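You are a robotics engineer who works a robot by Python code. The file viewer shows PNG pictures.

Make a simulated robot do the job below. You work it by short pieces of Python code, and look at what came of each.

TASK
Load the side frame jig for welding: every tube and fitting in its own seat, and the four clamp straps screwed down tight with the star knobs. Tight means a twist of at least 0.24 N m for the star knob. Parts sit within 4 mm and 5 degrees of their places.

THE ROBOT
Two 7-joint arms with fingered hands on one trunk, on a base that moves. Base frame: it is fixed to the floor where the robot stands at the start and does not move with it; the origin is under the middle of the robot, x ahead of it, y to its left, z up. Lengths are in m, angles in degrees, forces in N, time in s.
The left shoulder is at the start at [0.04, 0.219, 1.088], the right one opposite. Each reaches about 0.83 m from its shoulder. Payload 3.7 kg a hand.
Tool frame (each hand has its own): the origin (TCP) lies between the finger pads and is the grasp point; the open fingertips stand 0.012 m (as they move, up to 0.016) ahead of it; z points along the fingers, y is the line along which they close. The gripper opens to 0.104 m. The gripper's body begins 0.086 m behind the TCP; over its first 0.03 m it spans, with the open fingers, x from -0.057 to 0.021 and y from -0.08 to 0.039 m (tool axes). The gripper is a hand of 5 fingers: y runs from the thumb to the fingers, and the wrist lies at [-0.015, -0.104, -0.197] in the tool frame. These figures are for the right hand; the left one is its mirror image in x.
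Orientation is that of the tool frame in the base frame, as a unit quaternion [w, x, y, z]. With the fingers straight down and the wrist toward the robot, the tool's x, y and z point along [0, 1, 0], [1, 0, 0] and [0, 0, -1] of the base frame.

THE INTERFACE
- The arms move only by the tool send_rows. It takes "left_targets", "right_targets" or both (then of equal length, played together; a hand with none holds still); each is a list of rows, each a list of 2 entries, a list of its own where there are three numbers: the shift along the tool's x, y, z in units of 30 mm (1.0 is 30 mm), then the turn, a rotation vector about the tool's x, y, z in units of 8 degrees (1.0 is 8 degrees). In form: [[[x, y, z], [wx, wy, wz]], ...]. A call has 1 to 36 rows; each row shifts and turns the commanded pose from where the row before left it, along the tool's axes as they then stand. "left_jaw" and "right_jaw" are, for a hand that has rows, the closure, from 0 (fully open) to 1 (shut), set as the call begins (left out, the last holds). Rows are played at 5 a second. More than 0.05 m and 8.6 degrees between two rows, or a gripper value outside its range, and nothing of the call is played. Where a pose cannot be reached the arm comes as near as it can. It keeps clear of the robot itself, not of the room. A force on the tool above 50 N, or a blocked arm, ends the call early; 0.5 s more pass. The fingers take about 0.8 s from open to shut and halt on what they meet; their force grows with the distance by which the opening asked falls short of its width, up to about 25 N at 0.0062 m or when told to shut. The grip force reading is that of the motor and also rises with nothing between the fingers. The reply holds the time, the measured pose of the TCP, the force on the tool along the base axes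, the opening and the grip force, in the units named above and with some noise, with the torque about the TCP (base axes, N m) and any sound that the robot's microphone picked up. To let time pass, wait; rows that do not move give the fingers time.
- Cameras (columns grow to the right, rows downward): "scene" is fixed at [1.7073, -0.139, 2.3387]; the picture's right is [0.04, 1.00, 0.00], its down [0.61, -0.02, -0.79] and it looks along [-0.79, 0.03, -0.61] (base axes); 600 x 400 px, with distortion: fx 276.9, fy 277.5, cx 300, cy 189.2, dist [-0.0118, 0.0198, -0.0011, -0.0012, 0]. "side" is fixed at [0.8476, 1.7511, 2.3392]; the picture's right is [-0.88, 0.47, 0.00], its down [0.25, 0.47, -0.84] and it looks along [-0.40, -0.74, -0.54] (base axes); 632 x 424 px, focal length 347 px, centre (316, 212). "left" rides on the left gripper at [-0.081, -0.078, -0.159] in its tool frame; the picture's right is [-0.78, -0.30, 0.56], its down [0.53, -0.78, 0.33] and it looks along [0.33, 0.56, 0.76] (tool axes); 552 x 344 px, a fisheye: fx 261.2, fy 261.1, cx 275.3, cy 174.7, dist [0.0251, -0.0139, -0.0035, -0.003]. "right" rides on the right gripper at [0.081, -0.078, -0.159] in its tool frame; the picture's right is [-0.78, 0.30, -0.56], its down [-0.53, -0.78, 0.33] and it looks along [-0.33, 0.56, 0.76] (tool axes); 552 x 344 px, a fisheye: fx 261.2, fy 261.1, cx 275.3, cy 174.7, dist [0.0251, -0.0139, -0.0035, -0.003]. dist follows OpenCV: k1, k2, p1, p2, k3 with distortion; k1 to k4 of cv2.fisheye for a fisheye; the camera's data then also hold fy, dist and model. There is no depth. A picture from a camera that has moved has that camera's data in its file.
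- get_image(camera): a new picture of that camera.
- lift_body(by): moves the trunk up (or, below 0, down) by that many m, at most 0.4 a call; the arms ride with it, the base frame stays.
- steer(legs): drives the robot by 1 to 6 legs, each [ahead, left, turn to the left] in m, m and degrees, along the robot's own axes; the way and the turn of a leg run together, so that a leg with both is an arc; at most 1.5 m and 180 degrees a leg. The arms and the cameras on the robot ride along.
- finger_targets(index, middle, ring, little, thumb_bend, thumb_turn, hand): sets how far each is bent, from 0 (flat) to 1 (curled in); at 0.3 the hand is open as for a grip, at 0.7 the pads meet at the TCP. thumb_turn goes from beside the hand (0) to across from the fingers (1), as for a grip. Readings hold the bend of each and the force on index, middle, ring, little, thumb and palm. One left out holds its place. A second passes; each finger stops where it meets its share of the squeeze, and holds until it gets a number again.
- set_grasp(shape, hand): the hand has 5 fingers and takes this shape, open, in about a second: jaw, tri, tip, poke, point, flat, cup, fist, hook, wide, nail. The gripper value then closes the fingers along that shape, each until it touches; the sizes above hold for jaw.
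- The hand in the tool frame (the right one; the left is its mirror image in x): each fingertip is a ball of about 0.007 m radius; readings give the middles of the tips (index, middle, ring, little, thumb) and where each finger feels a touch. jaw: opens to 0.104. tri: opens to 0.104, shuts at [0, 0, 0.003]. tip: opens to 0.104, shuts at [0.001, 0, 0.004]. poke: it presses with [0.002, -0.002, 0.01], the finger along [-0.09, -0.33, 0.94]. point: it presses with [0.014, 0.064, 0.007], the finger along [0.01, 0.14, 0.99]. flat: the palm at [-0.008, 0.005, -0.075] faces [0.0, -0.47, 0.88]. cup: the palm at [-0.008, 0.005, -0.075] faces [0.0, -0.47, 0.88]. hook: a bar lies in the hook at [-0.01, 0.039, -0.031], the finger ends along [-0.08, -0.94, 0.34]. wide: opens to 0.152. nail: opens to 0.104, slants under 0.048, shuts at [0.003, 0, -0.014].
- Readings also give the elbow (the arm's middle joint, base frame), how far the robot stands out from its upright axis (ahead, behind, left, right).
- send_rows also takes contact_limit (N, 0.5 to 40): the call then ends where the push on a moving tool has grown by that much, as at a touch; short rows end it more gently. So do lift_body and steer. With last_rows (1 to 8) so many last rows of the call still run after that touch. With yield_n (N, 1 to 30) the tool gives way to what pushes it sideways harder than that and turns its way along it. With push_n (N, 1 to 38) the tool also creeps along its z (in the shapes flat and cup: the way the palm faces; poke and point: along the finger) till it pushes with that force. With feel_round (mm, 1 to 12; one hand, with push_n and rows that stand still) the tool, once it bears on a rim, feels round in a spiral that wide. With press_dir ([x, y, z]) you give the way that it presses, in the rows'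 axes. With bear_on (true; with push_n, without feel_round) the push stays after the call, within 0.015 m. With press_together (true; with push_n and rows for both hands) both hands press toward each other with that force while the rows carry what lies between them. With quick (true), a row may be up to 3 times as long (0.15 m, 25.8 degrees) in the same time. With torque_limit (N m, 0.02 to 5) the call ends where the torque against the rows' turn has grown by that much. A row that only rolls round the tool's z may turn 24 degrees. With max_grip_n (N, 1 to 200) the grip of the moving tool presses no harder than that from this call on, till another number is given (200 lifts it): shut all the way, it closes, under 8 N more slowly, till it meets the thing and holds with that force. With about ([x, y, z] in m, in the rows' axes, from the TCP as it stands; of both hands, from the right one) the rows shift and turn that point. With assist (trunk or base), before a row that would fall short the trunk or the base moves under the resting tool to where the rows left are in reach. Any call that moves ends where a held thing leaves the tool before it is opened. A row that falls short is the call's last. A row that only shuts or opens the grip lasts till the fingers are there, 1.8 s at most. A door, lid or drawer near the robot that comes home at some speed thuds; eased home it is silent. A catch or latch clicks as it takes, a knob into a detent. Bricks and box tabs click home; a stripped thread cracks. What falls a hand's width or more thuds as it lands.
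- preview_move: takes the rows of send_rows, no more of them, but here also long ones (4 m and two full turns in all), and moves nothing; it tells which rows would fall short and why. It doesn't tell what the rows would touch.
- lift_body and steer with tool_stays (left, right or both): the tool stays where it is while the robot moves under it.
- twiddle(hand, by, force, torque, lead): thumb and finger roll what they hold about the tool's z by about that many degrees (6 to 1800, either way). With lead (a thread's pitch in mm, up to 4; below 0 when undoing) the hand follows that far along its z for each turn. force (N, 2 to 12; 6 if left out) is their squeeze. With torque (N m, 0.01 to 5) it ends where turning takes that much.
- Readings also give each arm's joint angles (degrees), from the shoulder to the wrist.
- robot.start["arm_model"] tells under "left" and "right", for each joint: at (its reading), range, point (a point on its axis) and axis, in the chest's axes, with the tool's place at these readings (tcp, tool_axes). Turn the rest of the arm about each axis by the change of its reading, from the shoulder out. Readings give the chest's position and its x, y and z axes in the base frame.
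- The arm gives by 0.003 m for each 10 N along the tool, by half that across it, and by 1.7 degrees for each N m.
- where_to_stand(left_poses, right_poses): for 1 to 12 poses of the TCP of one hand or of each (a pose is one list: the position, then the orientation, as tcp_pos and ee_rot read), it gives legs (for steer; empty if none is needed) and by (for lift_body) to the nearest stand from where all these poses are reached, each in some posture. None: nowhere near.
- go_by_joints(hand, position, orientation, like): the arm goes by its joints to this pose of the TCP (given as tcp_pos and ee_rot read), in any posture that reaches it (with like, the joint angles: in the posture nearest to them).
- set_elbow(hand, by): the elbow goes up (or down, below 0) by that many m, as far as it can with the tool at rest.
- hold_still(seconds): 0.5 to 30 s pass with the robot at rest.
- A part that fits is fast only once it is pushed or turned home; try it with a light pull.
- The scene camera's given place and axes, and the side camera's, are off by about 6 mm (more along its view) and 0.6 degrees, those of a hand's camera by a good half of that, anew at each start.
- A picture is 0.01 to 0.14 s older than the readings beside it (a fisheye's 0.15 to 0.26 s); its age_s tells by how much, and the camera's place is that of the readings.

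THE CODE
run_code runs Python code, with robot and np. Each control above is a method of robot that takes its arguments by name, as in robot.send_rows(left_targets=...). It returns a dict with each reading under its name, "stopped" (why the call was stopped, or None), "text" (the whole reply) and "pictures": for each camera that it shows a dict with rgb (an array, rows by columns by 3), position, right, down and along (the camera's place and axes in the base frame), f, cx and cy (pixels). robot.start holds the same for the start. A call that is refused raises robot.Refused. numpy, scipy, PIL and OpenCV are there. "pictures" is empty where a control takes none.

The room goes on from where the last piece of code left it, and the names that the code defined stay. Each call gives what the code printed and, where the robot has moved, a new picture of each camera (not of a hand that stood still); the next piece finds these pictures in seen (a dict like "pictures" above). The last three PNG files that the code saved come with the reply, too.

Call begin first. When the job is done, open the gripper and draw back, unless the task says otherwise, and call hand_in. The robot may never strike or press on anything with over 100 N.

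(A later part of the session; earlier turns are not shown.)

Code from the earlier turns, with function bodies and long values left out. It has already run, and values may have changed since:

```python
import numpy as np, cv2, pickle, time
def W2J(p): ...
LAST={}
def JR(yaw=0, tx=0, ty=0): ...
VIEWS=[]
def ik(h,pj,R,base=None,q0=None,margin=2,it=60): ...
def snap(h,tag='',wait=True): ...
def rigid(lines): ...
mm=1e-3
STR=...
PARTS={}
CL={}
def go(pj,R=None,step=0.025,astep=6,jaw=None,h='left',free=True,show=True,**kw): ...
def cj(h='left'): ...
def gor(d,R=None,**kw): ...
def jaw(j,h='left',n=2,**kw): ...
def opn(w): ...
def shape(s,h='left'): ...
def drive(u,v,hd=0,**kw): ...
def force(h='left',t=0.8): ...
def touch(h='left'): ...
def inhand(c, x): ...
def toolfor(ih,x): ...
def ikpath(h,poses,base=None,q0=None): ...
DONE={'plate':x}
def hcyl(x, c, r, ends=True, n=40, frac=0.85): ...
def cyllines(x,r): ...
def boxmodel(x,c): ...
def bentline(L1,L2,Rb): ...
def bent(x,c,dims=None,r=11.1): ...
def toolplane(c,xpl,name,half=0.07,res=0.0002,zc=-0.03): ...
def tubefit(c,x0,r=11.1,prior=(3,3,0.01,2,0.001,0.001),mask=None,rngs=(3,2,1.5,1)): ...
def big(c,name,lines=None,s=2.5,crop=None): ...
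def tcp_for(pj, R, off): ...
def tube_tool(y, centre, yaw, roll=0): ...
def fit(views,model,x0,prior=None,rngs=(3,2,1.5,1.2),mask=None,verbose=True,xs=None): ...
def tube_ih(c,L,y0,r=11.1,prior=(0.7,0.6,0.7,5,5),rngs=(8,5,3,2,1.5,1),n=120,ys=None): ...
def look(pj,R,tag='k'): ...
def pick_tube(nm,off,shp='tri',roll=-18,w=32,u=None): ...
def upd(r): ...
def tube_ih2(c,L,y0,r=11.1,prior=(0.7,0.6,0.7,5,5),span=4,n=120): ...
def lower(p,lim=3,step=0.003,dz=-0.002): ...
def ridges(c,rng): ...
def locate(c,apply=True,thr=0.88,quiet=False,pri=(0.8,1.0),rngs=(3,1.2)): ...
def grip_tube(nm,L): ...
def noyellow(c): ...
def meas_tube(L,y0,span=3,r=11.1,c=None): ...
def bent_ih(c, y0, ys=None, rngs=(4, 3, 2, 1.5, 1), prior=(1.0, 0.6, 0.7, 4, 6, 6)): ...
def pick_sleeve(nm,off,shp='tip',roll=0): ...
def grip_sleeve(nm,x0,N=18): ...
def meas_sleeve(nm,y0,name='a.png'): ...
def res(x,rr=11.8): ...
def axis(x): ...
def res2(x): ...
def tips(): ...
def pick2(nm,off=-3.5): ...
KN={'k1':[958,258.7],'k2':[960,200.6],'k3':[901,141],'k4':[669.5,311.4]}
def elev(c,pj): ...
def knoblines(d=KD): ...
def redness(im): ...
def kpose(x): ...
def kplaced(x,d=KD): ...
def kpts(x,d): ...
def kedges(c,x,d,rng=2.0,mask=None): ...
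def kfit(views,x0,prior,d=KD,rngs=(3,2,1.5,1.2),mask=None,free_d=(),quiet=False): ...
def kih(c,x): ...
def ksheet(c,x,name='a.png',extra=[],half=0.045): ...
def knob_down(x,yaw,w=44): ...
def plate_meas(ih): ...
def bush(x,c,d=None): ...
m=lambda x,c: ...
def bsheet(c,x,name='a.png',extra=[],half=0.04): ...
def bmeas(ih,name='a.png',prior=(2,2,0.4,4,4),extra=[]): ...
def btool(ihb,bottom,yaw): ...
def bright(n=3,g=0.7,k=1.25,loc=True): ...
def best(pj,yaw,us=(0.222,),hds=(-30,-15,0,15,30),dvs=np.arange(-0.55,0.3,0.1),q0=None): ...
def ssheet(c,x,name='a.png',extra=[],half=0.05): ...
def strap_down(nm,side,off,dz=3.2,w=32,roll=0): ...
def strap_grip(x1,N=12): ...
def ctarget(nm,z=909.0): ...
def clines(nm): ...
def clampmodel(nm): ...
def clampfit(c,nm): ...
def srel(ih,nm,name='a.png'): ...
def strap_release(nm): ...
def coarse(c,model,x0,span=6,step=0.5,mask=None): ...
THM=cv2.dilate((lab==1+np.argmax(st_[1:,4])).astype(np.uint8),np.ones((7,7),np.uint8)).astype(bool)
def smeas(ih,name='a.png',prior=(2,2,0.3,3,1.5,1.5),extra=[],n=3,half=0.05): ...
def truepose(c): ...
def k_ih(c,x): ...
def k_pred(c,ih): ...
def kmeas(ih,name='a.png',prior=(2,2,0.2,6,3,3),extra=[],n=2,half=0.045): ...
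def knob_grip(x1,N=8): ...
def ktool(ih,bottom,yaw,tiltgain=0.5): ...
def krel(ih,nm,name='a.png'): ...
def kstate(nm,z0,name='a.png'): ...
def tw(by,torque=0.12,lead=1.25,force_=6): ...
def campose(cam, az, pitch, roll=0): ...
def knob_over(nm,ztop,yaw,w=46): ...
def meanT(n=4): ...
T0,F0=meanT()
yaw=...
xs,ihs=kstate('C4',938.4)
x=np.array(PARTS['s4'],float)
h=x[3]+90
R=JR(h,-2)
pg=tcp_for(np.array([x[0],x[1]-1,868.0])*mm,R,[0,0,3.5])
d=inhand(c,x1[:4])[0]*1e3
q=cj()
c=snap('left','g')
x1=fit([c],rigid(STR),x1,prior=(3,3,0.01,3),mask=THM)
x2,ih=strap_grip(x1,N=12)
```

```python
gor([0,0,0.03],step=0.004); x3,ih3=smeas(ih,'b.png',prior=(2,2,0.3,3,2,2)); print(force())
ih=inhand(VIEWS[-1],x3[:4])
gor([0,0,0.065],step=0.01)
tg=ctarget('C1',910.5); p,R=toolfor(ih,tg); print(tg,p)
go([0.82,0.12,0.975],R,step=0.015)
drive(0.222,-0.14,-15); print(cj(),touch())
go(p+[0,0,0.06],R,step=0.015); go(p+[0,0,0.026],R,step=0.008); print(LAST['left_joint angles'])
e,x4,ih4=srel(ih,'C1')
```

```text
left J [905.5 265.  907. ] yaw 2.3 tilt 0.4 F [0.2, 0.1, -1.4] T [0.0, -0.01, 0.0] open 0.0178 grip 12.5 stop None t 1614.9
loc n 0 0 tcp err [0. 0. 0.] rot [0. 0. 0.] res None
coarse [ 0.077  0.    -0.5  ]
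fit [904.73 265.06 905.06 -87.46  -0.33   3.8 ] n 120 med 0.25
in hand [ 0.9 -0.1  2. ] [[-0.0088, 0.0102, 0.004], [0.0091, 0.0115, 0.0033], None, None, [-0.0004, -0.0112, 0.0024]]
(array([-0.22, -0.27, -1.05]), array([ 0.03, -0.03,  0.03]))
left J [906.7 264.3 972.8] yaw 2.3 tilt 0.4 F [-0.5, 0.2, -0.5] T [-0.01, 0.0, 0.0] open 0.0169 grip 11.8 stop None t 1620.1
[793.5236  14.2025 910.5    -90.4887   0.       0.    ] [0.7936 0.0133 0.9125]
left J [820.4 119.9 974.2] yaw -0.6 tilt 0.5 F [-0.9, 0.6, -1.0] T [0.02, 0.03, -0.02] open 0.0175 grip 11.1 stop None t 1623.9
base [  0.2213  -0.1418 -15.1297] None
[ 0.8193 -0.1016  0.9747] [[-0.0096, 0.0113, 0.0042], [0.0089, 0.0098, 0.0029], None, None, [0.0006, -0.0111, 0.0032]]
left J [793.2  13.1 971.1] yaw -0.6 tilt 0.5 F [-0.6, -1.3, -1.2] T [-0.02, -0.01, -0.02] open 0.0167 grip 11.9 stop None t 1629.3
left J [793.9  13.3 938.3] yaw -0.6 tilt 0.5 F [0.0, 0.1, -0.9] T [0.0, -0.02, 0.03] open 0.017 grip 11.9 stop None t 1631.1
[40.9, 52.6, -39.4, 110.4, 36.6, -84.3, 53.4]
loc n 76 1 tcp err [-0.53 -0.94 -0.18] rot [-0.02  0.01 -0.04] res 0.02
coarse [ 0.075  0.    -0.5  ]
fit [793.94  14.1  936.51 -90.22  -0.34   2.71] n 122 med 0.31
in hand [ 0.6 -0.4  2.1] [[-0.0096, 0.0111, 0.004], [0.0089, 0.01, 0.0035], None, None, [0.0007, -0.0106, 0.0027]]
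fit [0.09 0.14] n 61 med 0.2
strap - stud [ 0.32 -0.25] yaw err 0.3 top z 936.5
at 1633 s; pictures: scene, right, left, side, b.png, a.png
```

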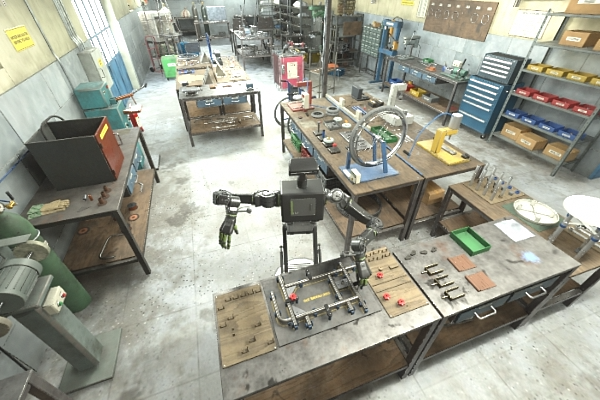

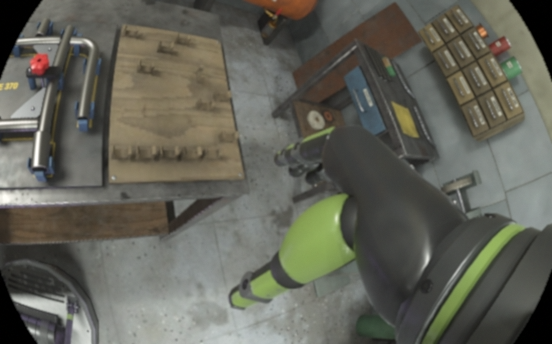

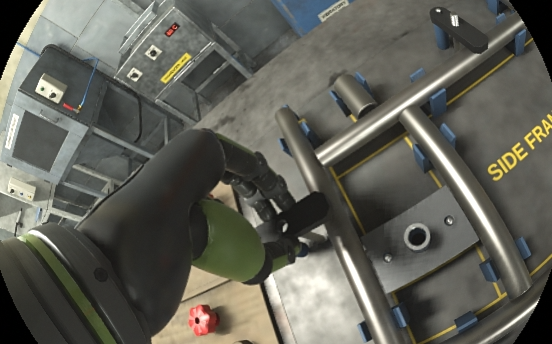

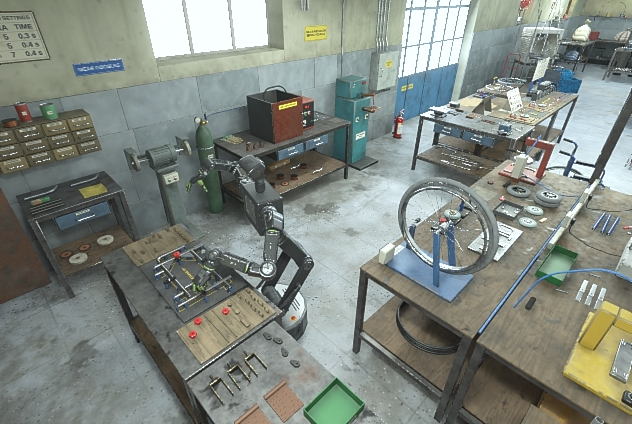

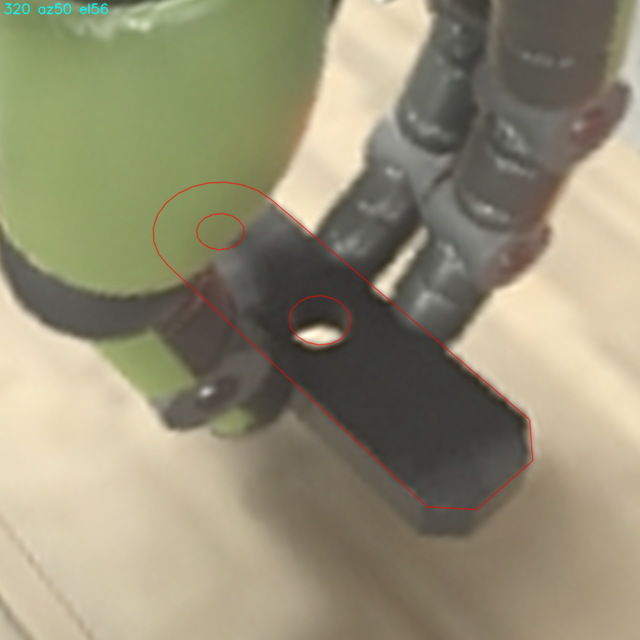

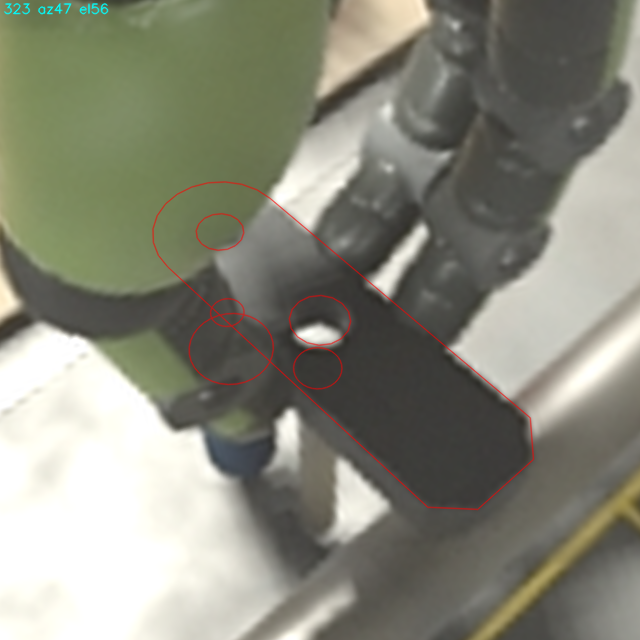

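```python
q=cj(); go(q+[0,0,-0.029],step=0.002,contact_limit=2.5,free=False); print(force(),touch())
e,x5,ih5=srel(ih,'C1')
```

```text
STOPPED: stopped in row 17 (left hand): the force on the tool changed by as much as was asked; the commanded pose now lies on the row's line, as far along as the tool got
left J [794.3  12.4 912.5] yaw -0.7 tilt 0.5 F [0.8, 0.1, 1.0] T [0.01, 0.01, -0.02] open 0.0171 grip 12.0 stop stopped in row 17 (left hand): the force on the tool changed by as much as was asked; the commanded pose now lies on the row's line, as far along as the tool got t 1636.5
(array([-0.13,  0.64,  0.05]), array([ 0.01, -0.02,  0.  ])) [[-0.0093, 0.0111, 0.0034], [0.0088, 0.0112, 0.0032], None, None, [0.0004, -0.0111, 0.003]]
loc n 68 1 tcp err [-1.28  0.29 -0.55] rot [-0.01  0.03 -0.01] res 0.04
coarse [0.072 0.    0.5  ]
fit [794.01  13.93 911.54 -90.52  -0.52   2.08] n 124 med 0.29
in hand [ 1.1 -0.4  2.1] [[-0.0087, 0.01, 0.0039], [0.0092, 0.0106, 0.0029], None, None, [0.0006, -0.011, 0.0033]]
fit [-0.19  0.22] n 42 med 0.32
strap - stud [ 0.67 -0.49] yaw err -0.0 top z 911.5
at 1639 s; pictures: scene, left, side, a.png
```

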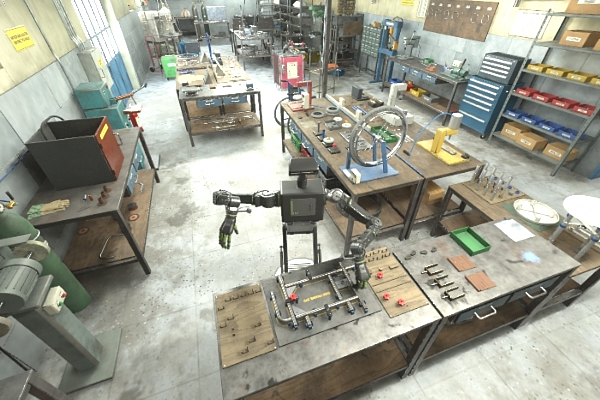

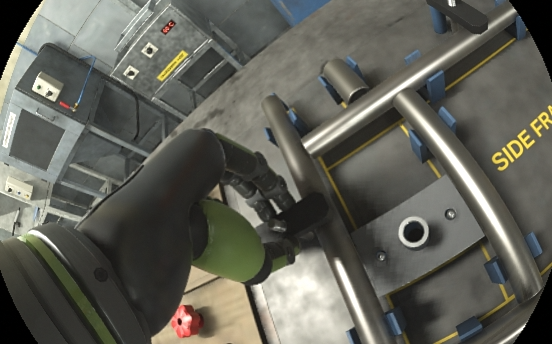

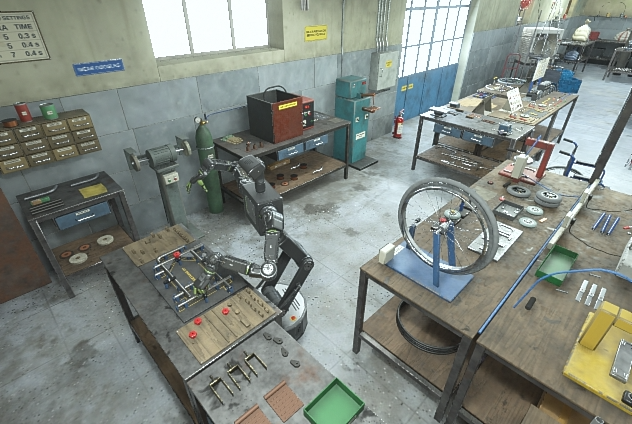

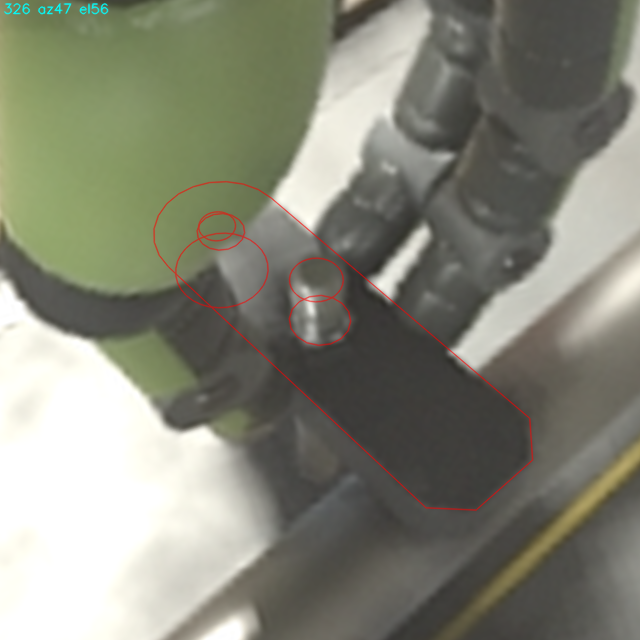

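```python
strap_release('C1'); import shutil; shutil.copy('a.png','b.png')
def knob_down(x,yaw,w=44):
    R=JR(yaw); pg=tcp_for(np.array([x[0],x[1],x[2]-7.7])*mm,R,[0,0,3.3])
    go(pg+[0,0,0.08],R,jaw=opn(w)); go(pg+[0,0,0.03],R,step=0.015); go(pg,step=0.004,contact_limit=3); print(force(),touch())
    c=snap('left','g'); locate(c); x1=kfit([c],x[:4],(3,3,0.01,5)); d=k_ih(c,x1)[0]*1e3; print(d)
    if np.hypot(d[0],d[1])>1.3:
        gor(W2J(R@np.array([d[0],d[1],0]))*mm,step=0.002,contact_limit=3)
        c=snap('left','g'); locate(c); x1=kfit([c],x1[:4],(3,3,0.01,5)); d=k_ih(c,x1)[0]*1e3; print(d)
    ksheet(c,x1); return x1
go([0.78,0.06,0.99],JR(0)); shape('tip')
drive(0.222,-0.08,-8)
x1=knob_down(KN['k4'],0.2)
xk,ihk,hb=knob_grip(x1)
```

```text
open 0.0234 grip 0.0 ff [0.0, 0.0, 0.1, 0.0, 0.0, 0.1] F [0.0, -0.6, -1.4] tips [[-9.1, 18.9, 4.2], [8.9, 18.8, 3.9], [24.9, -5.8, -61.1], [37.2, -6.9, -66.5], [1.2, -19.2, 3.5]]
open 0.0328 grip 0.0 ff [0.0, 0.0, 0.1, 0.0, 0.0, 0.0] F [0.5, -0.2, 0.0] tips [[-9.2, 24.1, 4.2], [9.0, 24.2, 4.3], [25.1, -6.4, -56.3], [35.8, -7.7, -61.6], [-0.3, -23.6, 3.2]]
(array([ 0.18, -0.  ,  0.01]), array([0.01, 0.03, 0.01])) None
left J [795.   10.9 943.3] yaw -0.8 tilt 0.5 F [0.4, 0.2, 0.1] T [0.0, 0.0, 0.01] open 0.0328 grip 0.0 stop None t 1644.2
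left J [793.5  11.7 972.6] yaw -0.8 tilt 0.5 F [-0.1, 0.1, 0.4] T [-0.03, 0.01, -0.05] open 0.0328 grip 0.1 stop None t 1645.0
loc n 65 2 tcp err [ 0.51 -0.6   0.63] rot [-0.01 -0.02 -0.  ] res 0.03
fit [794.59  14.47 909.   -90.97   0.     0.  ] n 116 med 0.2
left J [778.6  60.5 991.6] yaw -0.3 tilt 0.2 F [0.3, -0.9, -0.7] T [0.01, 0.02, 0.03] open 0.0328 grip 0.0 stop None t 1647.3
base [ 0.2168 -0.0769 -7.9297] None
left J [762.6 183.2 964.3] yaw 0.4 tilt 0.1 F [-0.1, -0.1, 0.3] T [0.0, -0.02, 0.0] open 0.0516 grip 0.1 stop None t 1651.2
left J [761.6 183.4 913.5] yaw 0.1 tilt 0.1 F [-0.1, 0.4, 1.4] T [-0.03, -0.03, 0.02] open 0.0435 grip 0.1 stop None t 1652.9
left J [761.9 184.3 882.8] yaw 0.1 tilt 0.0 F [-0.3, -0.8, 0.2] T [0.0, 0.01, -0.01] open 0.0435 grip 0.0 stop None t 1655.1
(array([ 0.1 , -0.27,  0.11]), array([ 0.01, -0.01,  0.  ])) None
loc n 44 0 tcp err [ 0.13  0.12 -0.08] rot [0. 0. 0.] res 0.01
kfit [761.13 183.39 888.2   31.66] n 47 med 0.16
[-0.1129 -0.1227 -4.9078]
open 0.0378 grip 0.1 ff [0.0, 0.1, 0.1, 0.1, 0.1, 0.0] F [0.6, 1.4, -0.4] tips [[0.5, 26.4, 4.0], [9.9, -4.2, -46.7], [25.1, -6.8, -54.8], [36.1, -7.5, -61.4], [0.4, -27.6, 2.4]]
open 0.0307 grip 7.9 ff [6.4, 0.0, 0.0, 0.0, 6.4, 0.1] F [-1.2, 0.3, -0.2] tips [[0.0, 21.0, 4.3], [9.4, -4.0, -55.4], [24.3, -6.8, -63.0], [36.2, -7.5, -67.8], [0.3, -22.7, 3.0]]
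[[  0.   21.    4.3]
 [  0.3 -22.7   3. ]] [[0.0, 0.0171, 0.0043], None, None, None, [0.0004, -0.0173, 0.0018]] (array([-0.24, -0.4 ,  0.09]), array([-0.01, -0.01,  0.01]))
loc n 52 0 tcp err [0.84 0.71 0.85] rot [ 0.   -0.03  0.02] res 0.01
kfit [761.46 184.37 888.2   30.39] n 58 med 0.2
[ 0.3839 -0.4427 -4.0069]
left J [761.1 183.1 913.1] yaw 0.1 tilt 0.0 F [-0.2, -0.8, -0.2] T [-0.01, 0.01, 0.02] open 0.0298 grip 8.3 stop None t 1664.0
(array([-0.28,  0.17, -0.34]), array([-0.02,  0.01,  0.01])) [[0.0002, 0.0168, 0.0035], None, None, None, [0.0001, -0.0175, 0.0039]]
loc n 59 0 tcp err [ 0.84  0.28 -0.18] rot [ 0.01 -0.01  0.01] res 0.02
kfit [761.91 184.58 919.2   31.17   0.43   1.16] n 71 med 0.19
top in hand [ 0.6 -0.1 -3.9] axis [ 0.5 -1.1] hub bottom [761.4 184.8 892.2] [[0.0009, 0.018, 0.0037], None, None, None, [0.0001, -0.0171, 0.0025]]
at 1666 s; pictures: scene, right, left, side, b.png, a.png
```

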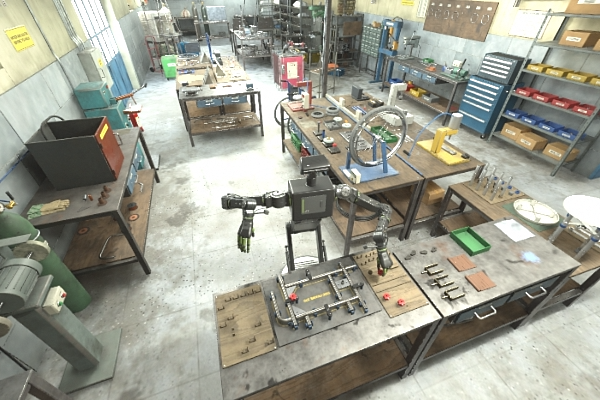

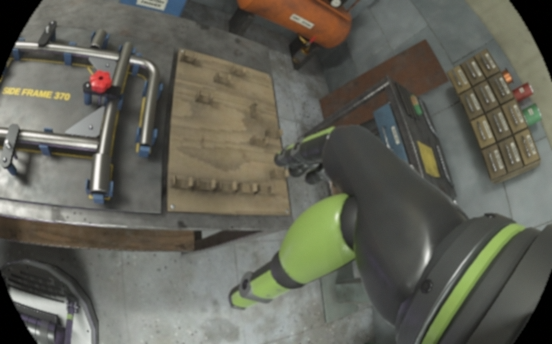

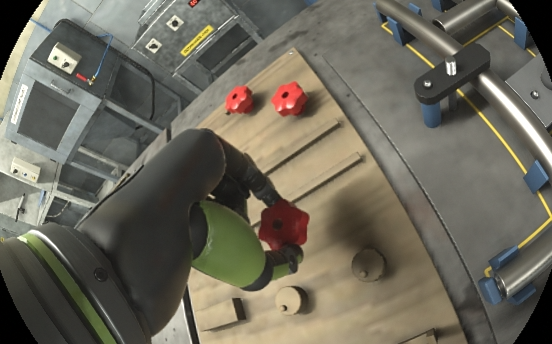

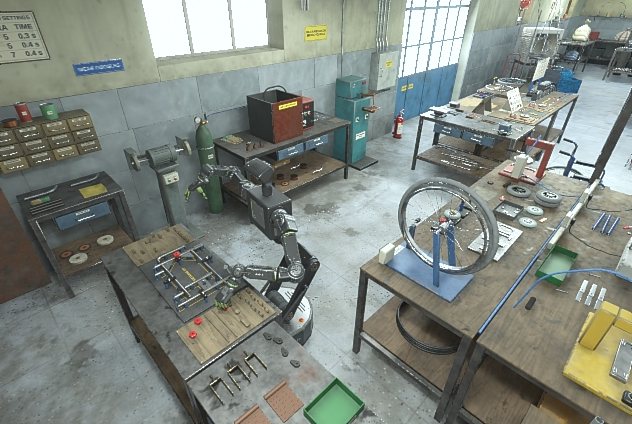

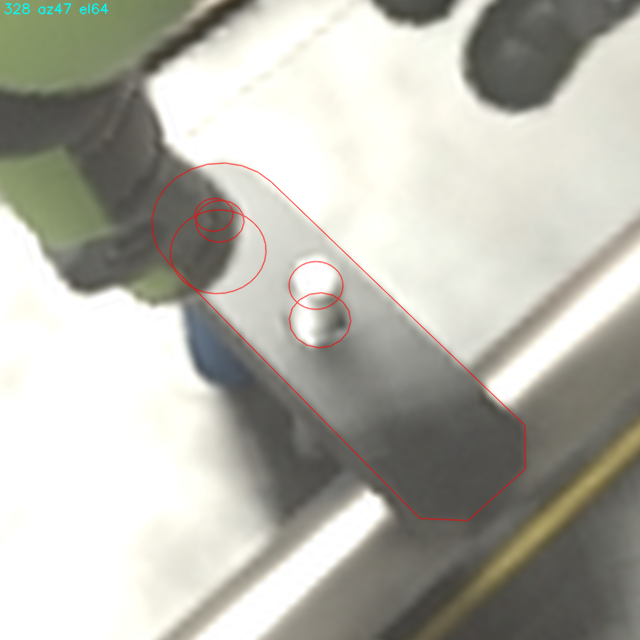

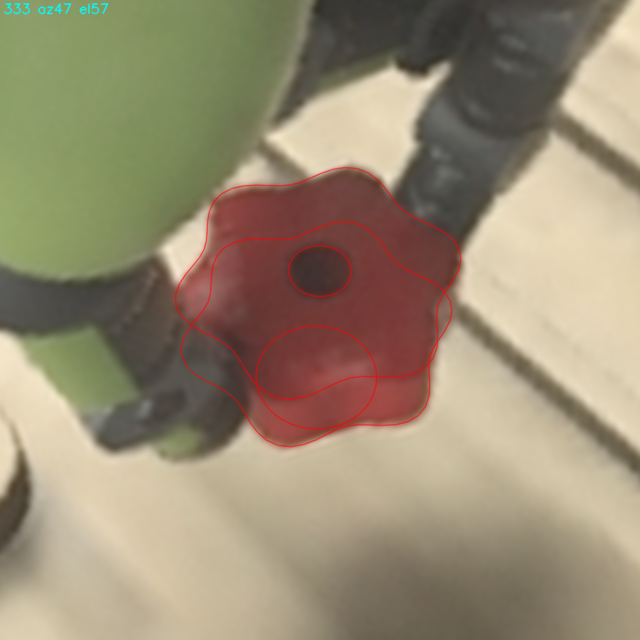

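```python
def knob_on(ihk,nm,yaw,tries=4):
    st=CL[nm][1]; ih0=ihk
    p,R=ktool(ihk,[st[0],st[1],924.0],yaw,0.0)
    go(p+[0,0,0.045],R); go(p+[0,0,0.004],R,step=0.006,contact_limit=3,free=False)
    for k in range(tries):
        for j in range(3):
            e,xk,ih2,hb=krel(ih0,nm,'b.png'); e=(e+(xk[:2]-hb[:2])*0.5)
            if np.linalg.norm(e)<0.65: break
            gor([-e[0]*mm,-e[1]*mm,0],step=0.002)
        z0=hb[2]
        r=gor([0,0,-(z0-914.0)*mm],step=0.001,contact_limit=2.5,free=False); print(force())
        e,xk,ih2,hb=krel(ih0,nm)
        if hb[2]<921.5: print('ON THE STUD'); return True,xk
        gor([0,0,0.002],step=0.002)
    return False,xk
gor([0,0,0.075],step=0.012)
ok,xk=knob_on(ihk,'C1',-45)
```

```text
left J [760.8 182.4 988.6] yaw 0.1 tilt 0.0 F [-0.3, 0.0, 0.7] T [-0.03, -0.04, -0.02] open 0.0295 grip 8.1 stop None t 1668.1
left J [794.   14.5 991.5] yaw -45.1 tilt 0.3 F [0.2, -0.1, -0.1] T [0.0, -0.01, -0.01] open 0.0295 grip 8.2 stop None t 1670.8
left J [794.   14.1 952.8] yaw -45.0 tilt 0.4 F [0.0, 0.0, -0.9] T [0.02, 0.0, 0.06] open 0.0302 grip 8.0 stop None t 1673.1
loc n 152 4 tcp err [-0.6   0.67 -0.25] rot [ 0.01  0.02 -0.02] res 0.03
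kfit [794.28  14.32 956.97 -14.72   1.35   0.8 ] n 87 med 0.13
top in hand [ 0.5  0.  -4.1] axis [ 0.8 -1.6] hub bottom [793.9  15.  930. ] [[0.0006, 0.0168, 0.0043], None, None, None, [0.0013, -0.0166, 0.0027]]
fit [-0.36 -0.02] n 57 med 0.1
HUB - STUD [0.63 0.77] hub z 930.0 tilt [1.4 0.8]
left J [792.1  14.  951.1] yaw -45.0 tilt 0.4 F [0.2, 0.5, -0.7] T [0.0, -0.02, -0.01] open 0.0302 grip 8.4 stop None t 1674.5
loc n 129 4 tcp err [-0.7  -0.36 -0.85] rot [-0.01  0.02  0.07] res 0.05
kfit [793.45  13.86 956.26 -14.75   1.41   0.79] n 87 med 0.14
top in hand [ 0.5  0.  -4.1] axis [ 0.7 -1.6] hub bottom [793.1  14.5 929.3] [[-0.0002, 0.017, 0.0041], None, None, None, [0.0004, -0.017, 0.0032]]
fit [-0.06 -0.09] n 61 med 0.15
HUB - STUD [-0.4   0.38] hub z 929.3 tilt [1.4 0.8]
STOPPED: stopped in row 15 (left hand): the force on the tool changed by as much as was asked; the commanded pose now lies on the row's line, as far along as the tool got
left J [793.1  14.2 939.4] yaw -45.0 tilt 0.3 F [1.1, 0.1, -1.3] T [0.0, -0.02, 0.03] open 0.0298 grip 8.0 stop stopped in row 15 (left hand): the force on the tool changed by as much as was asked; the commanded pose now lies on the row's line, as far along as the tool got t 1679.0
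(array([ 1.88, -0.72, -2.4 ]), array([-0.01,  0.  ,  0.  ]))
loc n 128 4 tcp err [0.44 0.37 1.07] rot [-0.02 -0.02  0.01] res 0.04
kfit [793.58  14.19 944.32 -14.24   0.31   0.92] n 86 med 0.11
top in hand [ 0.4  0.4 -4. ] axis [-0.5 -0.6] hub bottom [793.1  14.3 917.3] [[0.0005, 0.0177, 0.0049], None, None, None, [0.0003, -0.0168, 0.0028]]
fit [-0.02 -0.05] n 50 med 0.12
HUB - STUD [-0.36  0.17] hub z 917.3 tilt [0.3 0.9]
ON THE STUD
at 1681 s; pictures: scene, left, side, b.png, a.png
```

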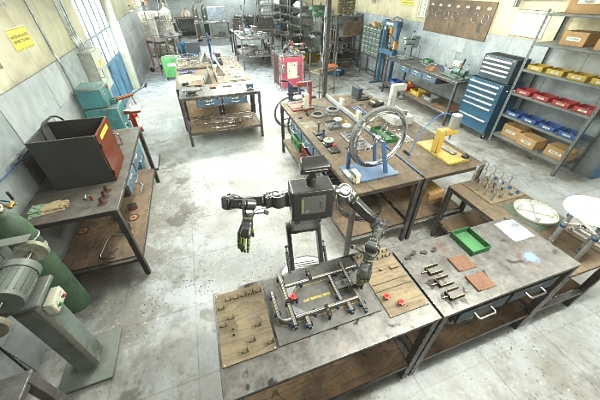

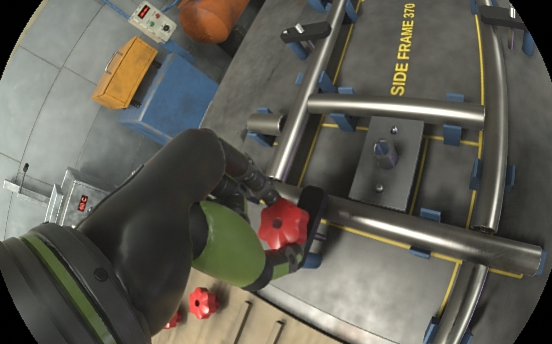

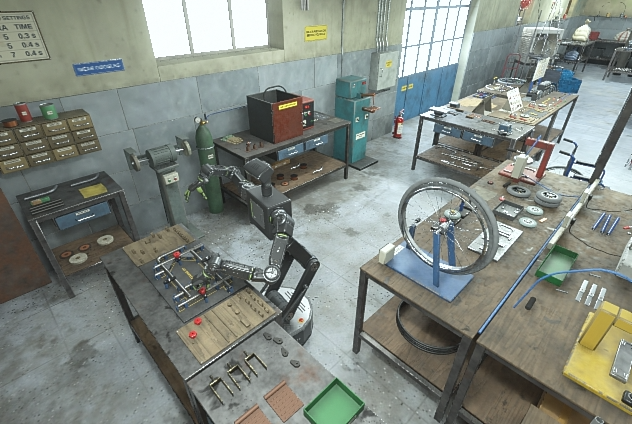

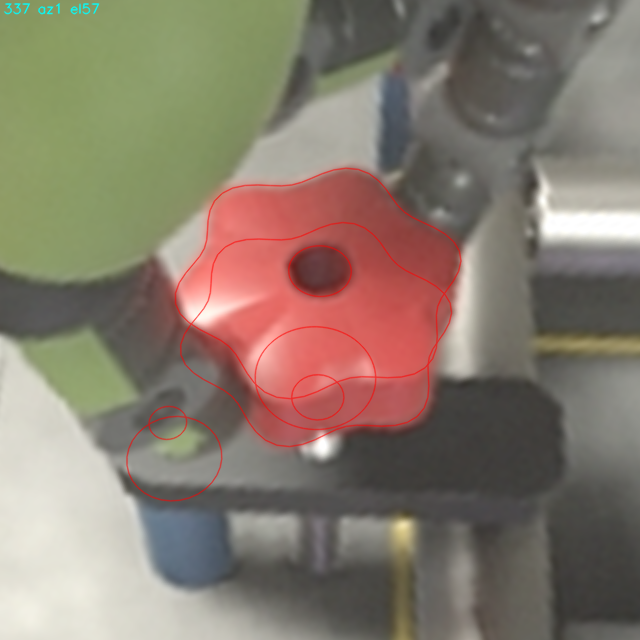

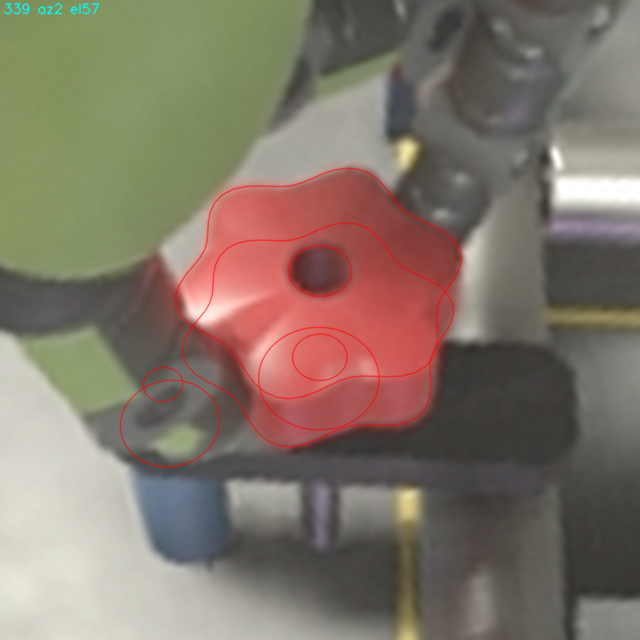

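```python
def run_down(nm):
    z=944.0
    for k in range(5):
        r=tw(720,torque=0.12,lead=1.4)
        xs,d=kstate(nm,z-2.5); z=xs[2]
        if r['stopped']: break
    return xs,d
xs,d=run_down('C1')
```

```text
stopped None clock: 1720.7 ['fingers rolled: 718.0', 'strokes: 20'] tcp [792.   14.8 938.1] T [-0.02, 0.0, 0.0]
loc n 132 4 tcp err [0.55 0.6  0.51] rot [-0.   -0.01  0.02] res 0.04
knob [793.57  14.32 940.29 -26.89  -0.13   0.38] 94 in hand [ 0.7  0.9 -1.7]
stopped the twist at the wrist rose to the torque asked for clock: 1767.9 ['fingers rolled: 525.0', 'strokes: 16', 'stopped: the twist at the wrist rose to the torque asked for'] tcp [794.1  14.  939.8] T [0.01, 0.01, -0.03]
loc n 128 3 tcp err [-0.32  0.14 -0.16] rot [-0.02  0.01 -0.04] res 0.04
knob [793.16  14.31 939.77 -18.15   0.04   0.82] 89 in hand [-0.4 -0.6 -0.8]
at 1769 s; pictures: scene, left, side, a.png
```

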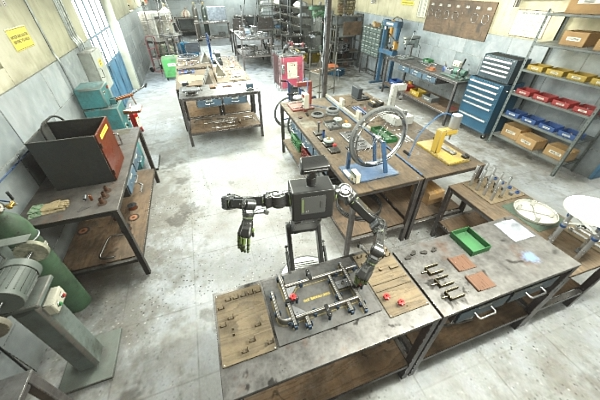

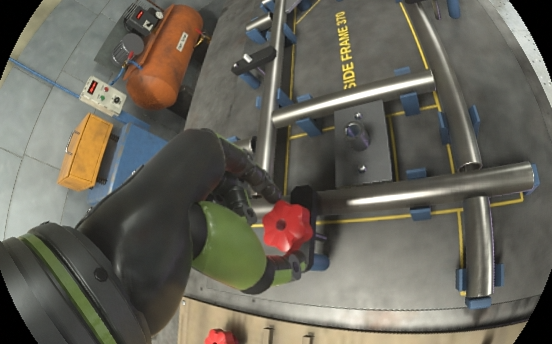

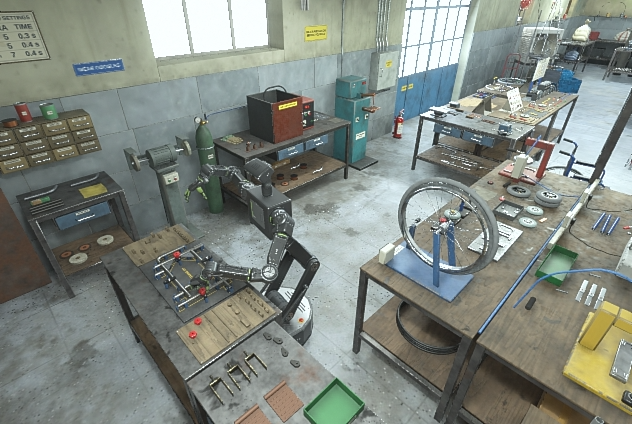

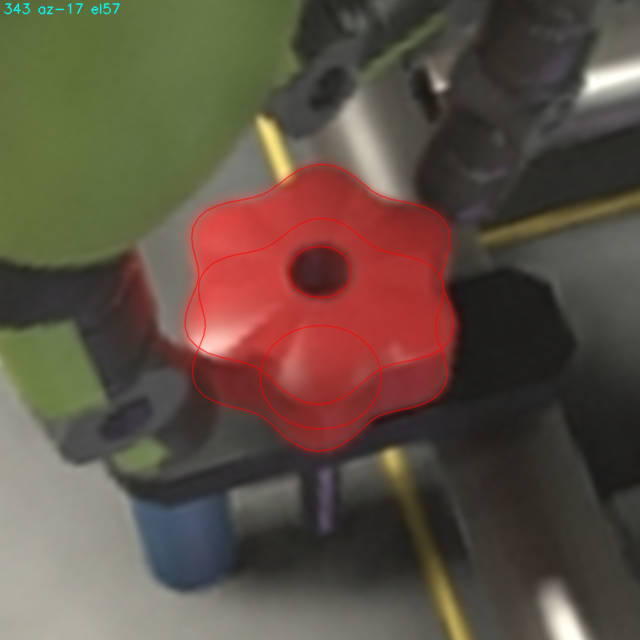

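```python
def tighten(nm,xs,yaw_near=10,goal=0.36,maxturn=95):
    if LAST['left_shape']!='tri':
        gor([0,0,0.03],step=0.006,contact_limit=3); shape('tri')
    yaw=xs[3]+30; yaw+=60*np.round((yaw_near-yaw)/60)
    x,d=knob_over(nm,938.8,yaw,w=48); ph0=x[3]
    T0,F0=meanT(3)
    jaw(opn(41)); jaw(1.0,max_grip_n=25,n=3); print(touch())
    y0=yaw; log=[]; T=T0
    while y0-yaw<maxturn:
        t=T[2]-T0[2]; yaw-=(6 if t<0.25 else 3); go(cj(),JR(yaw),astep=2,show=False,free=False); T,F=meanT(2); log.append(round(T[2]-T0[2],2))
        if np.linalg.norm(F)>12: print('side force',F); break
        if T[2]-T0[2]>goal-0.02:
            T,F=meanT(4); log.append(('hold',round(T[2]-T0[2],3)))
            if T[2]-T0[2]>goal-0.015: break
    print('turned',round(y0-yaw),'torques',log,'F',np.round(F,1))
    x,d=kstate(nm,938.8,'b.png'); print('knob phase',round(ph0,1),'->',round(x[3],1))
    go(cj(),JR(yaw+5),astep=2,show=False,free=False)
    jaw(opn(40)); jaw(opn(52)); print(touch())
    x,d=kstate(nm,938.8); DONE['k'+nm]=x
    gor([0,0,0.03],step=0.006,contact_limit=3); return x,T[2]-T0[2]
xs,t=tighten('C1',xs)
```

```text
left J [792.9  15.1 969.2] yaw -64.4 tilt 0.2 F [-0.5, -0.1, 0.0] T [0.0, -0.03, -0.01] open 0.0412 grip 0.1 stop None t 1770.8
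left J [793.5  14.3 963.1] yaw 11.9 tilt 0.2 F [-0.3, 0.1, 0.4] T [0.01, -0.02, 0.03] open 0.0479 grip 0.1 stop None t 1775.1
left J [792.4  13.4 934. ] yaw 11.9 tilt 0.1 F [-0.9, 0.3, -0.6] T [-0.03, 0.02, -0.01] open 0.0479 grip 0.0 stop None t 1777.3
(array([-0.42,  0.04, -0.33]), array([ 0.03, -0.02, -0.01])) None
loc n 57 1 tcp err [-0.09  0.34 -0.46] rot [-0.  0.  0.] res 0.06
knob [794.27  14.78 938.   -18.22  -0.02   0.71] 85 in hand [ 0.6  0.3 -2.7]
left J [794.5  15.  931.9] yaw 11.9 tilt 0.1 F [0.0, 0.6, -0.1] T [-0.01, -0.02, 0.03] open 0.0479 grip 0.2 stop None t 1779.7
loc n 51 1 tcp err [-0.04  1.12 -0.66] rot [ 0.02  0.01 -0.03] res 0.03
knob [793.93  14.48 938.42 -17.91  -0.25   0.3 ] 77 in hand [ 0.2 -0.3 -5.7]
open 0.0404 grip 0.0 ff [0.0, 0.1, 0.0, 0.0, 0.0, 0.1] F [-0.3, -0.6, 0.4] tips [[-8.8, 26.6, 3.9], [8.8, 26.8, 4.0], [24.1, -6.8, -55.6], [36.2, -8.5, -62.4], [-0.3, -27.8, 3.4]]
open 0.0259 grip 25.0 ff [12.1, 11.0, 0.1, 0.0, 23.6, 0.0] F [0.9, -1.7, 0.5] tips [[-8.6, 19.8, 4.3], [7.5, 21.2, 3.2], [24.6, -7.6, -62.7], [35.9, -6.7, -68.1], [0.0, -21.7, 3.5]]
[[-0.0094, 0.0168, 0.004], [0.0084, 0.0167, 0.0036], None, None, [-0.0003, -0.0173, 0.0038]]
turned 27 torques [np.float64(0.18), np.float64(0.2), np.float64(0.22), np.float64(0.33), np.float64(0.35), ('hold', np.float64(0.347))] F [-3.6 -4.2  0.9]
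loc n 98 3 tcp err [-0.43 -0.49  1.82] rot [-0.03 -0.02 -0.04] res 0.04
knob [793.32  14.18 939.22  30.3   -0.46   0.59] 67 in hand [ 2.5  0.3 -6.9]
knob phase -17.9 -> 30.3
open 0.0422 grip 0.0 ff [0.0, 0.1, 0.1, 0.1, 0.0, 0.1] F [-0.4, -0.2, 0.3] tips [[-9.0, 27.5, 4.2], [8.5, 27.2, 4.1], [24.3, -6.9, -54.9], [36.4, -7.7, -62.2], [1.0, -28.0, 3.0]]
open 0.0518 grip 0.1 ff [0.1, 0.1, 0.0, 0.0, 0.0, 0.0] F [-0.2, 1.2, 0.8] tips [[-8.0, 32.7, 4.4], [8.8, 32.6, 3.5], [24.3, -6.9, -54.9], [36.4, -7.7, -62.2], [0.1, -33.4, 2.9]]
None
loc n 57 2 tcp err [-0.42 -0.29 -1.02] rot [ 0.    0.01 -0.03] res 0.02
knob [793.38  14.26 939.58  30.76  -0.04   0.54] 88 in hand [ 3.9 -0.1 -7.2]
left J [794.   13.5 962.6] yaw -10.2 tilt 0.3 F [-0.2, 0.6, -0.4] T [-0.05, 0.02, -0.03] open 0.0521 grip 0.0 stop None t 1806.4
at 1806 s; pictures: scene, left, side, b.png, a.png
```

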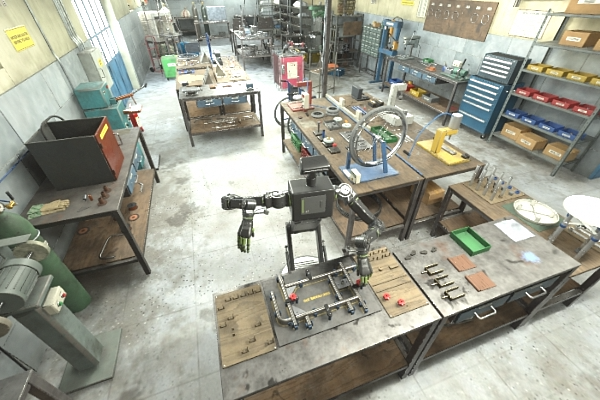

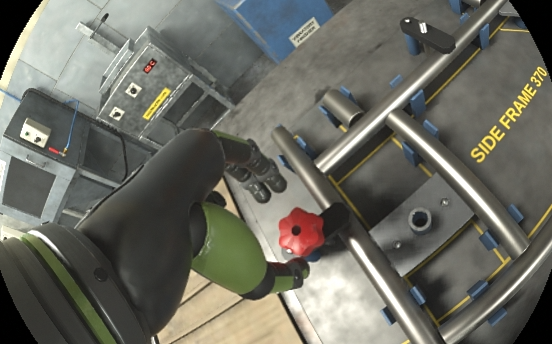

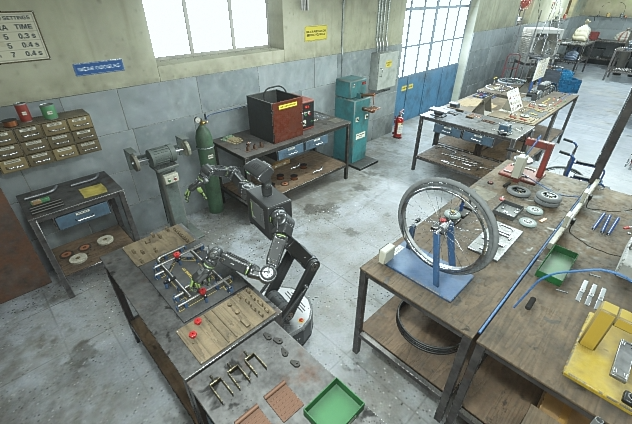

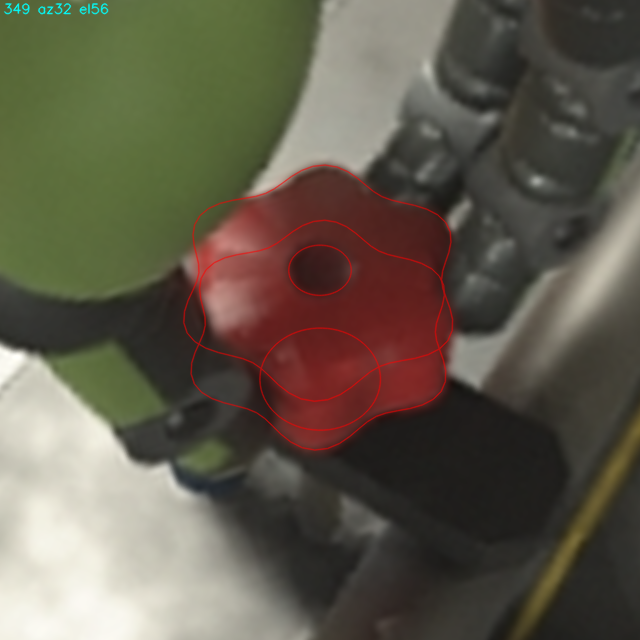

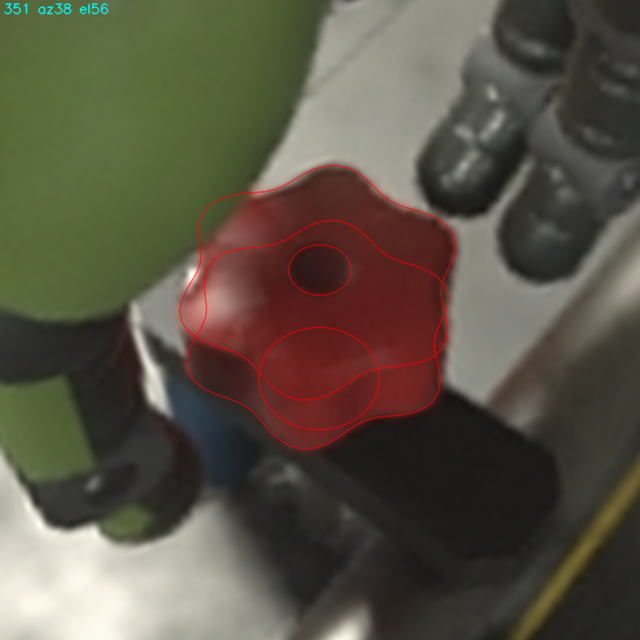

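```python
print([k for k in LAST.keys() if not k.startswith(('left_','right_'))])
go([0.80,0.04,1.0],JR(0)); shape('tip')
drive(0.222,0.02,-22); print(cj())
x1=knob_down(KN['k2'],13.7)
xk,ihk,hb=knob_grip(x1)
gor([0,0,0.085],step=0.012)
go([0.84,0.03,1.0],JR(-30))
drive(0.222,-0.30,-22); print(cj(),touch())
for yaw in [30,10,-20,-45,-75]: print(yaw,ik('left',np.array([0.8818,-0.2186,0.94]),JR(yaw)))
```

```text
['stopped', 'text', 'clock', 'trunk travel left (down, up)', 'robot x, y, heading', 'stands out', 'chest position', 'chest axes', 'arm_model', "right joints allow a turn about the tool's z of", "left joints allow a turn about the tool's z of", 'stopped in row 10 (left hand)', 'stopped in row 7 (left hand)', 'stopped in row 8 (left hand)', 'stopped in row 6 (left hand)', 'stopped in row 11 (left hand)', 'stopped in row 15 (left hand)', 'stopped in row 12 (left hand)', 'stopped in row 5 (left hand)', 'stopped in row 4 (left hand)', 'stopped in row 17 (left hand)', 'fingers rolled', 'strokes']
left J [799.8  39.5 999.7] yaw 0.4 tilt 0.3 F [-0.4, 0.3, 0.2] T [0.0, 0.0, -0.01] open 0.0521 grip 0.1 stop None t 1807.3
base [  0.2344   0.01   -22.0297] None
[ 0.8282 -0.009   1.    ]
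left J [958.6 200.3 964.1] yaw 13.8 tilt 0.3 F [-0.4, 0.6, 0.2] T [0.0, -0.01, 0.01] open 0.0427 grip 0.2 stop None t 1814.0
left J [960.5 201.3 912.9] yaw 13.8 tilt 0.3 F [0.2, -0.6, 0.0] T [0.01, 0.02, -0.03] open 0.0427 grip 0.0 stop None t 1815.6
left J [961.3 198.4 883.6] yaw 13.7 tilt 0.1 F [0.6, -0.2, -0.7] T [-0.02, 0.01, 0.02] open 0.0427 grip 0.1 stop None t 1818.0
(array([ 0.1 , -0.19, -0.03]), array([-0.02, -0.02, -0.03])) None
loc n 0 0 tcp err [0. 0. 0.] rot [0. 0. 0.] res None
kfit [960.51 199.85 888.36  44.37] n 53 med 0.2
[ 1.3281 -2.1478 -4.948 ]
left J [959.8 198.9 883. ] yaw 13.7 tilt 0.3 F [0.3, 0.5, -0.2] T [0.0, -0.04, 0.04] open 0.0427 grip 0.1 stop None t 1820.0
loc n 0 0 tcp err [0. 0. 0.] rot [0. 0. 0.] res None
kfit [959.9  198.72 888.35  43.98] n 65 med 0.21
[-0.4402  0.0402 -6.1746]
open 0.0376 grip 0.0 ff [0.0, 0.0, 0.1, 0.0, 0.0, 0.1] F [0.5, 0.6, 0.4] tips [[-0.7, 26.0, 4.1], [8.9, -3.9, -46.3], [24.3, -6.9, -54.9], [35.9, -8.0, -62.3], [0.1, -28.1, 2.9]]
open 0.0302 grip 7.6 ff [7.4, 0.0, 0.0, 0.1, 7.5, 0.0] F [-0.5, 0.7, 0.4] tips [[-0.8, 21.2, 3.9], [9.2, -3.2, -55.6], [25.3, -7.0, -63.3], [36.3, -8.2, -68.2], [0.5, -22.1, 3.4]]
[[ -0.2  20.9   4.3]
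 [  0.5 -22.1   3.4]] [[-0.001, 0.0162, 0.0045], None, None, None, [-0.0005, -0.0172, 0.0031]] (array([-0.21, -0.09,  0.07]), array([ 0.01, -0.01,  0.  ]))
loc n 0 0 tcp err [0. 0. 0.] rot [0. 0. 0.] res None
kfit [958.67 198.36 888.35  43.87] n 51 med 0.25
[-0.4722 -1.229  -6.2892]
left J [957.6 198.9 913. ] yaw 13.8 tilt 0.3 F [-0.1, 0.1, -0.5] T [-0.03, 0.02, 0.07] open 0.0302 grip 7.6 stop None t 1828.2
(array([-0.14, -0.23, -0.34]), array([0.02, 0.01, 0.01])) [[-0.0009, 0.0164, 0.0044], None, None, None, [0.0008, -0.0164, 0.0036]]
loc n 1 0 tcp err [0.35 0.   0.05] rot [ 0.   -0.01  0.  ] res 0.07
kfit [958.58 199.18 919.9   46.16  -2.86   4.67] n 56 med 0.22
top in hand [-0.1 -0.2 -6.2] axis [-1.8 -5.4] hub bottom [956.4 197.8 893. ] [[-0.0018, 0.0162, 0.0041], None, None, None, [0.0002, -0.0176, 0.0027]]
left J [958.  199.5 998. ] yaw 13.7 tilt 0.1 F [-0.9, 0.1, -0.1] T [0.02, -0.01, 0.03] open 0.0302 grip 8.0 stop None t 1832.3
left J [839.6  29.5 998.2] yaw -30.1 tilt 0.4 F [0.6, -0.1, -0.5] T [0.05, -0.03, 0.01] open 0.0302 grip 8.3 stop None t 1835.6
base [  0.2217  -0.2885 -22.1297] None
[ 0.8278 -0.2772  0.9975] [[-0.0009, 0.0157, 0.004], None, None, None, [-0.0005, -0.0178, 0.0033]]
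30 (array([  52.7,   33.2,  -42.1,   86. ,   17.8, -102.7,   74.6]), np.float64(0.0))
10 (array([ 49.9,  39.4, -40.9,  91.1,  25.7, -90.9,  59.2]), np.float64(0.0))
-20 (array([ 47.7,  46.1, -38.2,  90.8,  43.4, -74.1,  29. ]), np.float64(0.1))
-45 (array([ 49.4,  47.8, -37.5,  83.2,  63.4, -67.8,  -4. ]), np.float64(0.0))
-75 (array([ 56.2,  43.9, -38.8,  66.4,  83.3, -75.7, -45.5]), np.float64(0.0))
at 1839 s; pictures: scene, right, left, side, a.png
```

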